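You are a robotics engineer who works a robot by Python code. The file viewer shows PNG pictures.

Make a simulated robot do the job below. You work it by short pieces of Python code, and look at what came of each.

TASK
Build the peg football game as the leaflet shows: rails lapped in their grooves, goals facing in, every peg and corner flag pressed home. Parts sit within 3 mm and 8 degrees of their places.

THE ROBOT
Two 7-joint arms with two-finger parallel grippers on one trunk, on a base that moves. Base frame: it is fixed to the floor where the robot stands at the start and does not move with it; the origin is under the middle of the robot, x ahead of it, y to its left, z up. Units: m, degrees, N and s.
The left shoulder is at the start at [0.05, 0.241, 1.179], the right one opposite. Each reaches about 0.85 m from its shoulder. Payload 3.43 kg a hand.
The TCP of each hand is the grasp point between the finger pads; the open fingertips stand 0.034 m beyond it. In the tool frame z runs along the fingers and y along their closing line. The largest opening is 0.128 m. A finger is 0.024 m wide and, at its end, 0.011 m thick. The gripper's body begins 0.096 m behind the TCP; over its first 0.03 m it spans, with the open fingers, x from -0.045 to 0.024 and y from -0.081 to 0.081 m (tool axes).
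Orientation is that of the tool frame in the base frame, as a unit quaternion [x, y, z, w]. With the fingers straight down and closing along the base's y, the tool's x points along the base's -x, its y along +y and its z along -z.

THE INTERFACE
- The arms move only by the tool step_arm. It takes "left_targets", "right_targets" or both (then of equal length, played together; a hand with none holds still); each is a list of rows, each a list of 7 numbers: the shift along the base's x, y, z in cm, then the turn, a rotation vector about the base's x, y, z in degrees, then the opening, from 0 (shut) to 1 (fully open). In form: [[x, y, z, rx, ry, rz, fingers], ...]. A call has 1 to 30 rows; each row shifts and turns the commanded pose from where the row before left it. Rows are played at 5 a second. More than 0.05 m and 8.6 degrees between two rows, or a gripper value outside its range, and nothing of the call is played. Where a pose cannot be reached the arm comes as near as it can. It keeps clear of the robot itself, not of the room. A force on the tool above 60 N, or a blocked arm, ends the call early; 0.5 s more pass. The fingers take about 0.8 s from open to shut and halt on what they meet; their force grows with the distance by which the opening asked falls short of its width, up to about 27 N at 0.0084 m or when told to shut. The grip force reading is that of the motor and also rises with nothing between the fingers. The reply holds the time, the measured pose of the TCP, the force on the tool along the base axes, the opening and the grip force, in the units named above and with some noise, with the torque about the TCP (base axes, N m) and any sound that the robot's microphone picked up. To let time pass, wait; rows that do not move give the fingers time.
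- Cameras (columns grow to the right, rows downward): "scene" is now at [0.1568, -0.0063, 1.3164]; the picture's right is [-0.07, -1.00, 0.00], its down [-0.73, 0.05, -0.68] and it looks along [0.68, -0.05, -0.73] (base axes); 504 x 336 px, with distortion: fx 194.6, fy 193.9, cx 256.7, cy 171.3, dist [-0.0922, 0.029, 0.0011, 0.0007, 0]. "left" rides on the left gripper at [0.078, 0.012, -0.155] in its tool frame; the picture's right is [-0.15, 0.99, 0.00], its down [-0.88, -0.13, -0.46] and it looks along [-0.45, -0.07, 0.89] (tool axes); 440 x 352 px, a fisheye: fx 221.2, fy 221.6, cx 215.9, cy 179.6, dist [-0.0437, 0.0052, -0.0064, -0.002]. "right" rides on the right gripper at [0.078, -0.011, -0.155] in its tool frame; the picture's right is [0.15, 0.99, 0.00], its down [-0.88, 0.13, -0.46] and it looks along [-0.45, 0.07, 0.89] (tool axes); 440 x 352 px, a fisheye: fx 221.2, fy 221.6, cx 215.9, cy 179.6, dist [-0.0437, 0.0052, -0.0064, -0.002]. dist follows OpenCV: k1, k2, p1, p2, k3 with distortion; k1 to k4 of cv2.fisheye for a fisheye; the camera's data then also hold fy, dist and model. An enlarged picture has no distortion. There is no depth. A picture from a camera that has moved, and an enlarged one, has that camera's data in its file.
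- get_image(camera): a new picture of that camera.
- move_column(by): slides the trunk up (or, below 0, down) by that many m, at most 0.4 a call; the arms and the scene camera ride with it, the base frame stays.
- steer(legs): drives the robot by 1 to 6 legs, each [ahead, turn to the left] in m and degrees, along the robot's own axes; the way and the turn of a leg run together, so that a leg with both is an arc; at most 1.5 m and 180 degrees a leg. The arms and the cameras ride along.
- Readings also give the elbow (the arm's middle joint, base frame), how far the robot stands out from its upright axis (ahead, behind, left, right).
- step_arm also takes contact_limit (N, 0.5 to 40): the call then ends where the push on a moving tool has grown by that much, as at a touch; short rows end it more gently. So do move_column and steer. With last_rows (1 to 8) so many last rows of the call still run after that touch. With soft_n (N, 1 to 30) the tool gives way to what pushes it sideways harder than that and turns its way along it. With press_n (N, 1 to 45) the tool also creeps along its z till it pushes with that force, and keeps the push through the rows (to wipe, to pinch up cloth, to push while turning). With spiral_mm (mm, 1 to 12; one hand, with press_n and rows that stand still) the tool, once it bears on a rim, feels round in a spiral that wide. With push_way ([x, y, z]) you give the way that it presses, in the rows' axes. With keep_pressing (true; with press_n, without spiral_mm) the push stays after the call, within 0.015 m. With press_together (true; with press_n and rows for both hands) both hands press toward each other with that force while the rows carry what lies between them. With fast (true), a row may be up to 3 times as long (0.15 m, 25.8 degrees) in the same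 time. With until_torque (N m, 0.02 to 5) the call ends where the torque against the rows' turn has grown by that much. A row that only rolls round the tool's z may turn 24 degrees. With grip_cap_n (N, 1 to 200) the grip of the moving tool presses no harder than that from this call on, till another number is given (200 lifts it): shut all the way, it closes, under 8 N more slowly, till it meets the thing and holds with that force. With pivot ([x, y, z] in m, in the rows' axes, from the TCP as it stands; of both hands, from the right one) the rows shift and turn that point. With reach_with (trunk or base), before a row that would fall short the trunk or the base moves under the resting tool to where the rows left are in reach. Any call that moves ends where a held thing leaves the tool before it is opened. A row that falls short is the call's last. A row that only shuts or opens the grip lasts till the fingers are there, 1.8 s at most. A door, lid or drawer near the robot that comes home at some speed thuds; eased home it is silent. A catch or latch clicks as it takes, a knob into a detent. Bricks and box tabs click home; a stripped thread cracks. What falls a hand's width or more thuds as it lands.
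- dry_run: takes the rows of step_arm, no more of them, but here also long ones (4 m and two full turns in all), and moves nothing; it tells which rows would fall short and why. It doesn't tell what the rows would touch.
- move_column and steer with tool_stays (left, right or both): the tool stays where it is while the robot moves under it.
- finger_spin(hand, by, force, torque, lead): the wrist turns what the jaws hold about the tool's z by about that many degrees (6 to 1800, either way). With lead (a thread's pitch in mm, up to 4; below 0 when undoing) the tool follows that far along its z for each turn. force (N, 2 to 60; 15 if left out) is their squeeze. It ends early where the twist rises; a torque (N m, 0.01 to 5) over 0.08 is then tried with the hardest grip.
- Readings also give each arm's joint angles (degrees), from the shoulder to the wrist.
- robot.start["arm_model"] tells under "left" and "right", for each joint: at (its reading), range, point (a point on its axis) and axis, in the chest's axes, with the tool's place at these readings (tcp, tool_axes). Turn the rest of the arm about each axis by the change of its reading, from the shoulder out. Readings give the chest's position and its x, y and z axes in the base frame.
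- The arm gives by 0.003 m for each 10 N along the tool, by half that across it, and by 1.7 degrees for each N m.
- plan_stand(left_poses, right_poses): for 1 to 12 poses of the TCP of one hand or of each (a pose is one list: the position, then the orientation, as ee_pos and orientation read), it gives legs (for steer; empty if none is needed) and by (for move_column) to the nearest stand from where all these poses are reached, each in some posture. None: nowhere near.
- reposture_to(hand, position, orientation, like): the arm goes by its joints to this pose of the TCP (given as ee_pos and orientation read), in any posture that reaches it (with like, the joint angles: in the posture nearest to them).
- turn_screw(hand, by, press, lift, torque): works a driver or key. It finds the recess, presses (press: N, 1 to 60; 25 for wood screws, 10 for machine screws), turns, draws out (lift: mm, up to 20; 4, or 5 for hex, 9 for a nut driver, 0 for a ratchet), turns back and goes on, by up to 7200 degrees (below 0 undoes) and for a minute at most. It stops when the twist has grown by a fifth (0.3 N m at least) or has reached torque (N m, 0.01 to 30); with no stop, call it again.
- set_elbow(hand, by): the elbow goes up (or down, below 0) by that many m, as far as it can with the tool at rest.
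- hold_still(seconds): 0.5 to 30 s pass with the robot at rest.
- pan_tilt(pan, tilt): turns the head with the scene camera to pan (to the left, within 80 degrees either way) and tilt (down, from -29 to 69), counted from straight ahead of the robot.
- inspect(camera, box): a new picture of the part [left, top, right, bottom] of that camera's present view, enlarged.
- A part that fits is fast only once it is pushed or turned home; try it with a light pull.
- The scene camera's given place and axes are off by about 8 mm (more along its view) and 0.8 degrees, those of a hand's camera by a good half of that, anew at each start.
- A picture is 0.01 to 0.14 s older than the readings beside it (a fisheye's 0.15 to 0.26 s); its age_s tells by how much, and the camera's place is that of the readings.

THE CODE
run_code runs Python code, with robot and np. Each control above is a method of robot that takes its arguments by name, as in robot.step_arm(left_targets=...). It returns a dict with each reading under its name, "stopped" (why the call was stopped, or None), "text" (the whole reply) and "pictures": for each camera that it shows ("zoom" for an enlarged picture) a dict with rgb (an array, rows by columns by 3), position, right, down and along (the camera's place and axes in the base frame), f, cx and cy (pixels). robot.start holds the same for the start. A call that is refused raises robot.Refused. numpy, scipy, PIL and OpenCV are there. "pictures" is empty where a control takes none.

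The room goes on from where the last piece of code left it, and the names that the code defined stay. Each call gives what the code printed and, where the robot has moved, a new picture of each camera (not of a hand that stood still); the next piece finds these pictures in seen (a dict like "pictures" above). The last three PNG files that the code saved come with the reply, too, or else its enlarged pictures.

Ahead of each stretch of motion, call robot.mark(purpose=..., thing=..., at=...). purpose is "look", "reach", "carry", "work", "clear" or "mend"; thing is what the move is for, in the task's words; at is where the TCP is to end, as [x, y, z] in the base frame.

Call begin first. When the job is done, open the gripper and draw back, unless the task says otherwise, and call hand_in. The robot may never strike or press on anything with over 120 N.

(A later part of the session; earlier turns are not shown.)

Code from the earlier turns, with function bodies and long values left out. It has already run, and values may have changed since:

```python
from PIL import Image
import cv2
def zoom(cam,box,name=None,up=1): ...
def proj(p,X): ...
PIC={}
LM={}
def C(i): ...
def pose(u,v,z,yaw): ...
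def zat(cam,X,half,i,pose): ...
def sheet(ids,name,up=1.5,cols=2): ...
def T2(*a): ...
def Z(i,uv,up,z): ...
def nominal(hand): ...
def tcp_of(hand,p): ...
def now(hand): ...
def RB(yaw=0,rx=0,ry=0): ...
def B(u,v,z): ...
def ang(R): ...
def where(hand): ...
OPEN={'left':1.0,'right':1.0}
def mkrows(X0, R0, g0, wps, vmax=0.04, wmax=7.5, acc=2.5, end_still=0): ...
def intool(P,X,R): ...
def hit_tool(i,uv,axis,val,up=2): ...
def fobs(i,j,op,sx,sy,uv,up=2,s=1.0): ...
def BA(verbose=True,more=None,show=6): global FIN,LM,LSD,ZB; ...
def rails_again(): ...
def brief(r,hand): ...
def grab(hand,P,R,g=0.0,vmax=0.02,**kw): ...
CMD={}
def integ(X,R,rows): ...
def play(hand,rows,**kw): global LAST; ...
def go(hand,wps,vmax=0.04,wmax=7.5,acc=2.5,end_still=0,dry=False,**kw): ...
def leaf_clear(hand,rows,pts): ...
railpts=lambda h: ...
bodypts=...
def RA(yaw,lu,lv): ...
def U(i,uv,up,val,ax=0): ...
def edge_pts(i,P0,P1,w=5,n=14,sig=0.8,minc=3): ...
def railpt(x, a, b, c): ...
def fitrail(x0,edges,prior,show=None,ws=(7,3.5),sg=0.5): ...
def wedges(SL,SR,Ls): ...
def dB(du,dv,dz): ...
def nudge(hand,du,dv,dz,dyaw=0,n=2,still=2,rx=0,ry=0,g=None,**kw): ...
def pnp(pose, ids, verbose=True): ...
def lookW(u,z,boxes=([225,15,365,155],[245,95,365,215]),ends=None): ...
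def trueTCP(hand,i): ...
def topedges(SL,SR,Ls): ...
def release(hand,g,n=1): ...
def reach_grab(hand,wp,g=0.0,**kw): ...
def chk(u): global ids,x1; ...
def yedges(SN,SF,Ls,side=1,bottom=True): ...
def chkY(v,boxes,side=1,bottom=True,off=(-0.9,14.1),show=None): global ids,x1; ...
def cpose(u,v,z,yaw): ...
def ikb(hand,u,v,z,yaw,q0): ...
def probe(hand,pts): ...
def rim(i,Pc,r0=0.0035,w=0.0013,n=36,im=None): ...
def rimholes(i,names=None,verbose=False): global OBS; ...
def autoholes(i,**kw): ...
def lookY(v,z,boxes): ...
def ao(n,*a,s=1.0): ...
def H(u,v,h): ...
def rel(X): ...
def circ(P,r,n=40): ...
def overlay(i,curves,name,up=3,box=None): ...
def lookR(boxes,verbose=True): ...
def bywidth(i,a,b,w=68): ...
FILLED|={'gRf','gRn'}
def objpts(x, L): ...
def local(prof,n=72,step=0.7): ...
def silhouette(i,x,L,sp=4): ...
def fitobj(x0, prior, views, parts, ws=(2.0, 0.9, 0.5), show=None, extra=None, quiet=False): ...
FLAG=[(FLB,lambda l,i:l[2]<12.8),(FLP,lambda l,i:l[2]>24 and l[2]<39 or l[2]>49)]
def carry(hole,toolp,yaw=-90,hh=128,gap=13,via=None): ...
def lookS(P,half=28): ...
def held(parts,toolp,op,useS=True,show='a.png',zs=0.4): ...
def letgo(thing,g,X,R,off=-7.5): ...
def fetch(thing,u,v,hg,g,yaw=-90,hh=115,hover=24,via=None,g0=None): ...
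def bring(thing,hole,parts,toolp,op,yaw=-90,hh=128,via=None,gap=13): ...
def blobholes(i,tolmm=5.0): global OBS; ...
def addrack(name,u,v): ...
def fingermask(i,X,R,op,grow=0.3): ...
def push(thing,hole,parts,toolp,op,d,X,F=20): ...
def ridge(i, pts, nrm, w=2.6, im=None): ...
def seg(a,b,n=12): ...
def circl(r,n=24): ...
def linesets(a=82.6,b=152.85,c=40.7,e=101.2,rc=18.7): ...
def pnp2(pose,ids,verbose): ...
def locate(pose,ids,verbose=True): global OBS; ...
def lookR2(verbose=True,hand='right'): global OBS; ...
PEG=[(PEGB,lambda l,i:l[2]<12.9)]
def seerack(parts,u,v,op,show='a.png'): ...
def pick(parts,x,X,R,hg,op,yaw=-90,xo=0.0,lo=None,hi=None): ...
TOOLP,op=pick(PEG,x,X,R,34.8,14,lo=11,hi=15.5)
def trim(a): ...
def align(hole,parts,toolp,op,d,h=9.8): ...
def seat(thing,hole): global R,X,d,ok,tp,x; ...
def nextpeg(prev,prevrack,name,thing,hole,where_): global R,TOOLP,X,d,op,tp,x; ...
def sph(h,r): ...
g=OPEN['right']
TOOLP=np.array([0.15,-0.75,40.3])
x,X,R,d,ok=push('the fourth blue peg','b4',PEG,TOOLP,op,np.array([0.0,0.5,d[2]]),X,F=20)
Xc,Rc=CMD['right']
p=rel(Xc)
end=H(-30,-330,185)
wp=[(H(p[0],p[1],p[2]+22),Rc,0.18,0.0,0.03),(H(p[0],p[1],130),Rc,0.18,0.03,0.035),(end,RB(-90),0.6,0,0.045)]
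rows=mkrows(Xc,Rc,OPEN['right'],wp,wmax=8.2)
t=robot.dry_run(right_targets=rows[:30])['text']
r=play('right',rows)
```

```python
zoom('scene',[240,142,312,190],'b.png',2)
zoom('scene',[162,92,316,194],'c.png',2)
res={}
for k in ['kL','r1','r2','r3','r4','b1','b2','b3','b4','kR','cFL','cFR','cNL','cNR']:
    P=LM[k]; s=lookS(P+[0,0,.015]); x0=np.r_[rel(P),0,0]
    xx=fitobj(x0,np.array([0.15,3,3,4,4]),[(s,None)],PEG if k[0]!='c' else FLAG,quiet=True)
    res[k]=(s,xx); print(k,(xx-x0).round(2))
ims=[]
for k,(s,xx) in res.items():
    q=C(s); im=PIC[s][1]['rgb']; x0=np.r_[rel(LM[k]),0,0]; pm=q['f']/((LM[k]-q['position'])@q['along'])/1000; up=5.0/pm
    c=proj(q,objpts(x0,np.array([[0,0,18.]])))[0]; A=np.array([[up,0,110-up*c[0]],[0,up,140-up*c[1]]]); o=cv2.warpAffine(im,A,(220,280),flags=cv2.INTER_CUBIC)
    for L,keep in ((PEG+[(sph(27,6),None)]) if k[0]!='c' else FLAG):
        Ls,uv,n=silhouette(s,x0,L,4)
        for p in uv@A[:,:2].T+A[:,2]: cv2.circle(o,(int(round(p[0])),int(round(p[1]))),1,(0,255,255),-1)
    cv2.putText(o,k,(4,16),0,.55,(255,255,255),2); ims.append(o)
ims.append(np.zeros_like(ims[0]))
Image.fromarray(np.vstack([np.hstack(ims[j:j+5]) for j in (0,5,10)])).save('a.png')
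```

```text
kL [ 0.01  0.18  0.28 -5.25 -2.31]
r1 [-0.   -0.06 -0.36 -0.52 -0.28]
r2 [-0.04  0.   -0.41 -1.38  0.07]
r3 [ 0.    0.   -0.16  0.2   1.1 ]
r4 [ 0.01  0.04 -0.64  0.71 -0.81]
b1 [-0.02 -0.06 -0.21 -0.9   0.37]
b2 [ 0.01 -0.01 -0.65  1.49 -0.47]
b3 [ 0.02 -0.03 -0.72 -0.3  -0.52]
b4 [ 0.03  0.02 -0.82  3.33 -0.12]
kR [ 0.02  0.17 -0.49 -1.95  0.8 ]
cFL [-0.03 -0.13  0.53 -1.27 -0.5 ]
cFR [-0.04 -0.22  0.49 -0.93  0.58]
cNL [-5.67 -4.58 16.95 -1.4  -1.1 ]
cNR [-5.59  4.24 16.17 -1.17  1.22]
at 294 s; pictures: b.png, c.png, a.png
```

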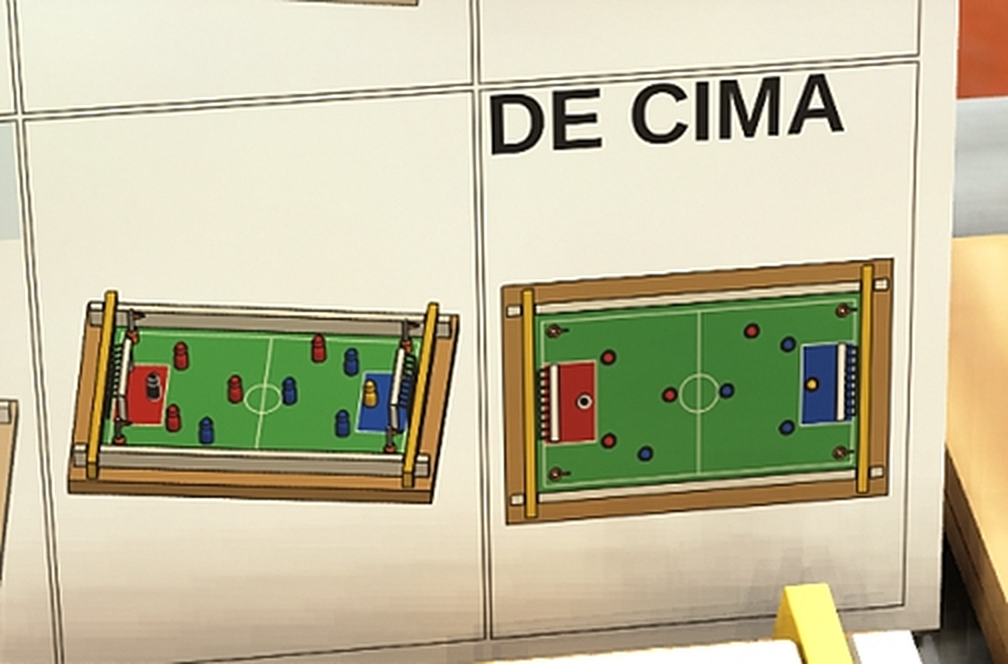

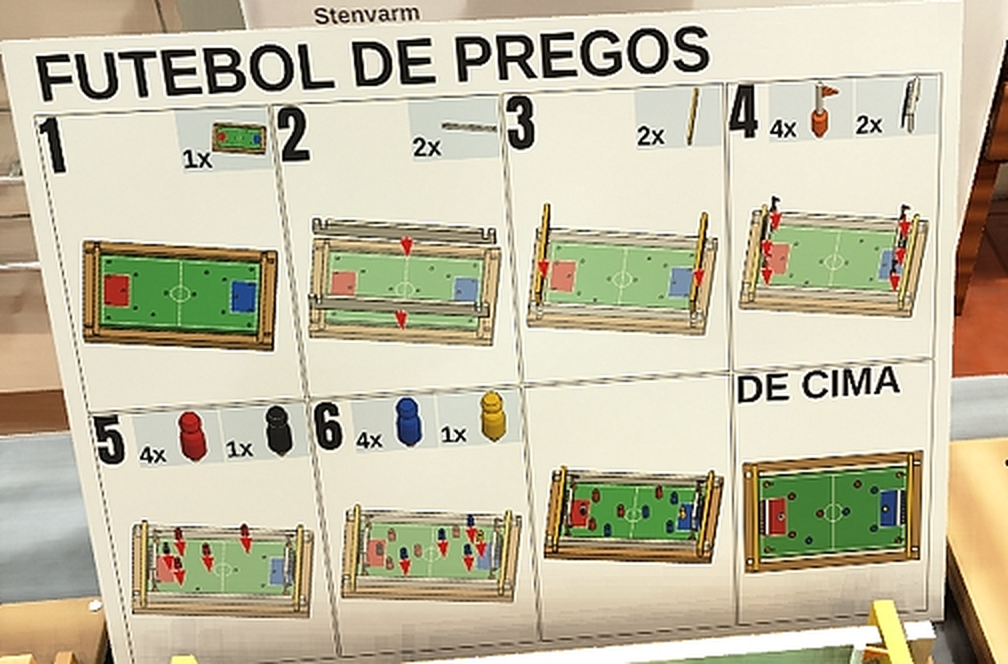

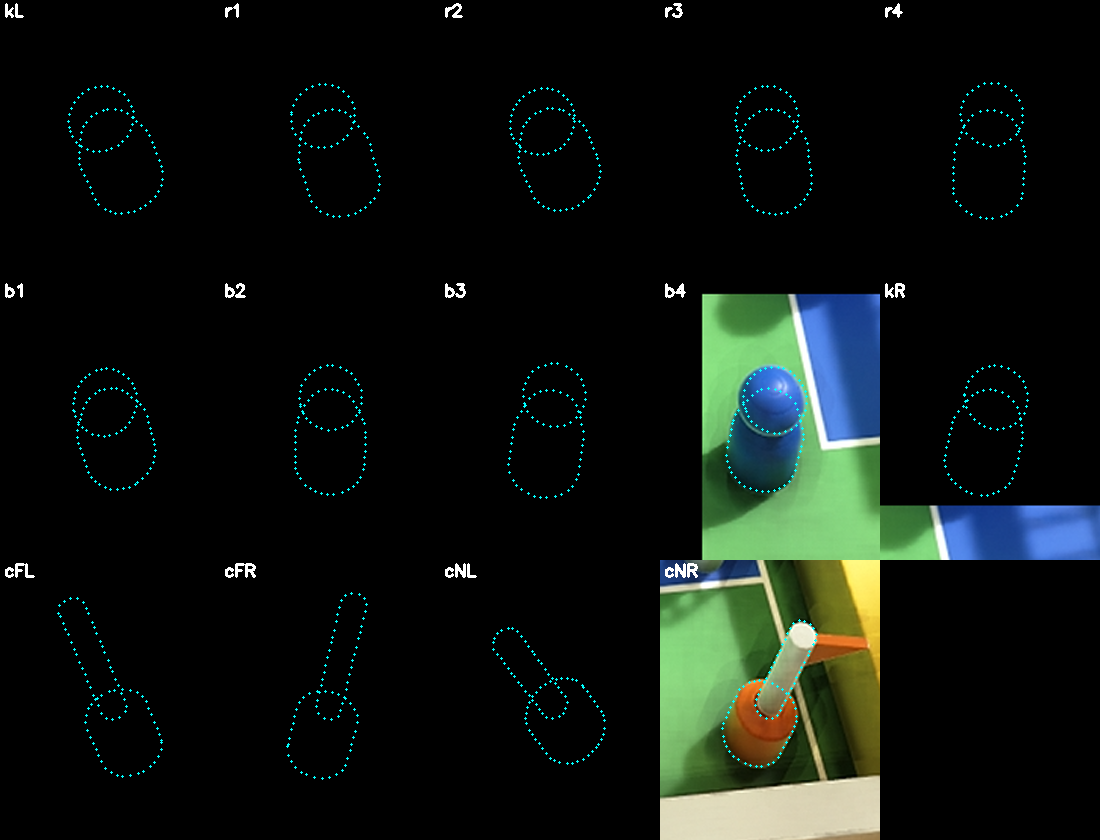

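```python
ims=[]
for k in ['kL','r1','r2','r3','r4','b1','b2','b3','b4','kR','cFL','cFR','cNL','cNR']:
    s=lookS(LM[k]+[0,0,.015]); q=C(s); im=PIC[s][1]['rgb']; x0=np.r_[rel(LM[k]),0,0]; pm=q['f']/((LM[k]-q['position'])@q['along'])/1000; up=5.0/pm
    c=proj(q,objpts(x0,np.array([[0,0,18.]])))[0]; A=np.array([[up,0,110-up*c[0]],[0,up,140-up*c[1]]]); o=cv2.warpAffine(im,A,(220,280),flags=cv2.INTER_CUBIC)
    for L,keep in ((PEG+[(sph(27,6),None)]) if k[0]!='c' else FLAG):
        Ls,uv,n=silhouette(s,x0,L,6)
        for p in uv@A[:,:2].T+A[:,2]: cv2.circle(o,(int(round(p[0])),int(round(p[1]))),1,(0,255,255),-1)
    cv2.putText(o,k,(4,16),0,.55,(255,255,255),2); ims.append(o)
ims.append(np.zeros_like(ims[0]))
Image.fromarray(np.vstack([np.hstack(ims[j:j+5]) for j in (0,5,10)])).save('a.png')
ims=[]
for sv in (1,-1):
    row=[]
    for (u,v,h) in ((95,160,15),(34,141,20),(-34,141,20),(-95,160,15)):
        P=H(u,v*sv,h); s=lookS(P); q=C(s); im=PIC[s][1]['rgb']; pm=q['f']/((P-q['position'])@q['along'])/1000; up=4.5/pm
        c=proj(q,P[None])[0]; A=np.array([[up,0,150-up*c[0]],[0,up,170-up*c[1]]]); o=cv2.warpAffine(im,A,(300,340),flags=cv2.INTER_CUBIC)
        if abs(u)==34:
            t=np.radians(np.arange(0,360,20)); pts=np.array([H(34.1*np.sign(u)+4*np.cos(a),141.25*sv+4*np.sin(a),0) for a in t]+[H(34.1*np.sign(u),141.25*sv,hh) for hh in (10,20,30,40,46.5)])
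            for p in proj(q,pts)@A[:,:2].T+A[:,2]: cv2.circle(o,(int(round(p[0])),int(round(p[1]))),1,(255,0,255),-1)
        row.append(o)
    ims.append(np.hstack(row))
Image.fromarray(np.vstack(ims)).save('b.png')
```

```text
at 294 s; pictures: a.png, b.png
```

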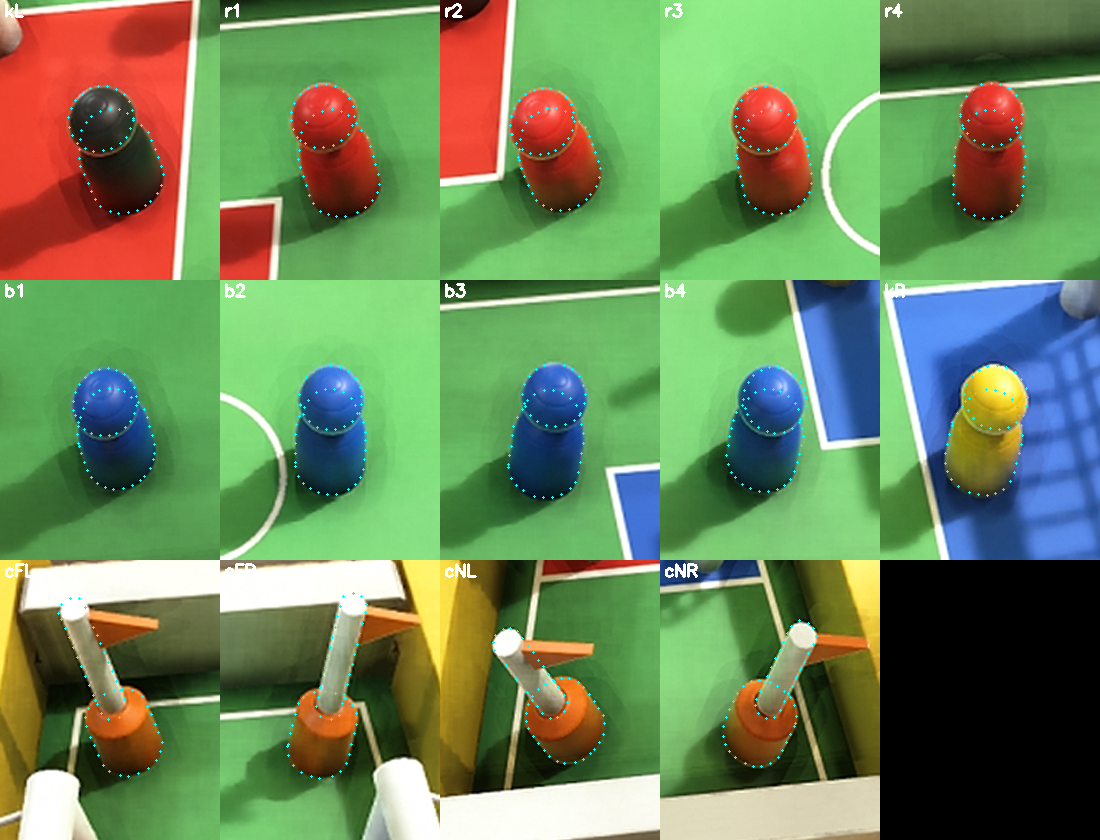

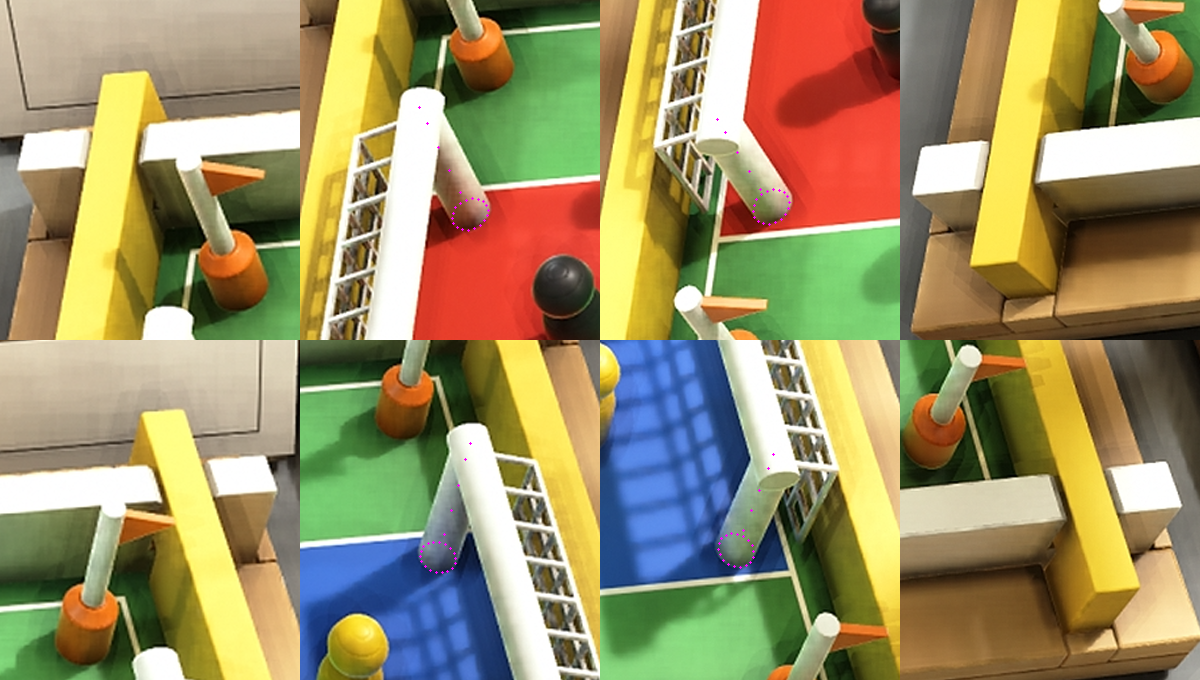

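Request:
hand_in()

```text
Handed in.
```

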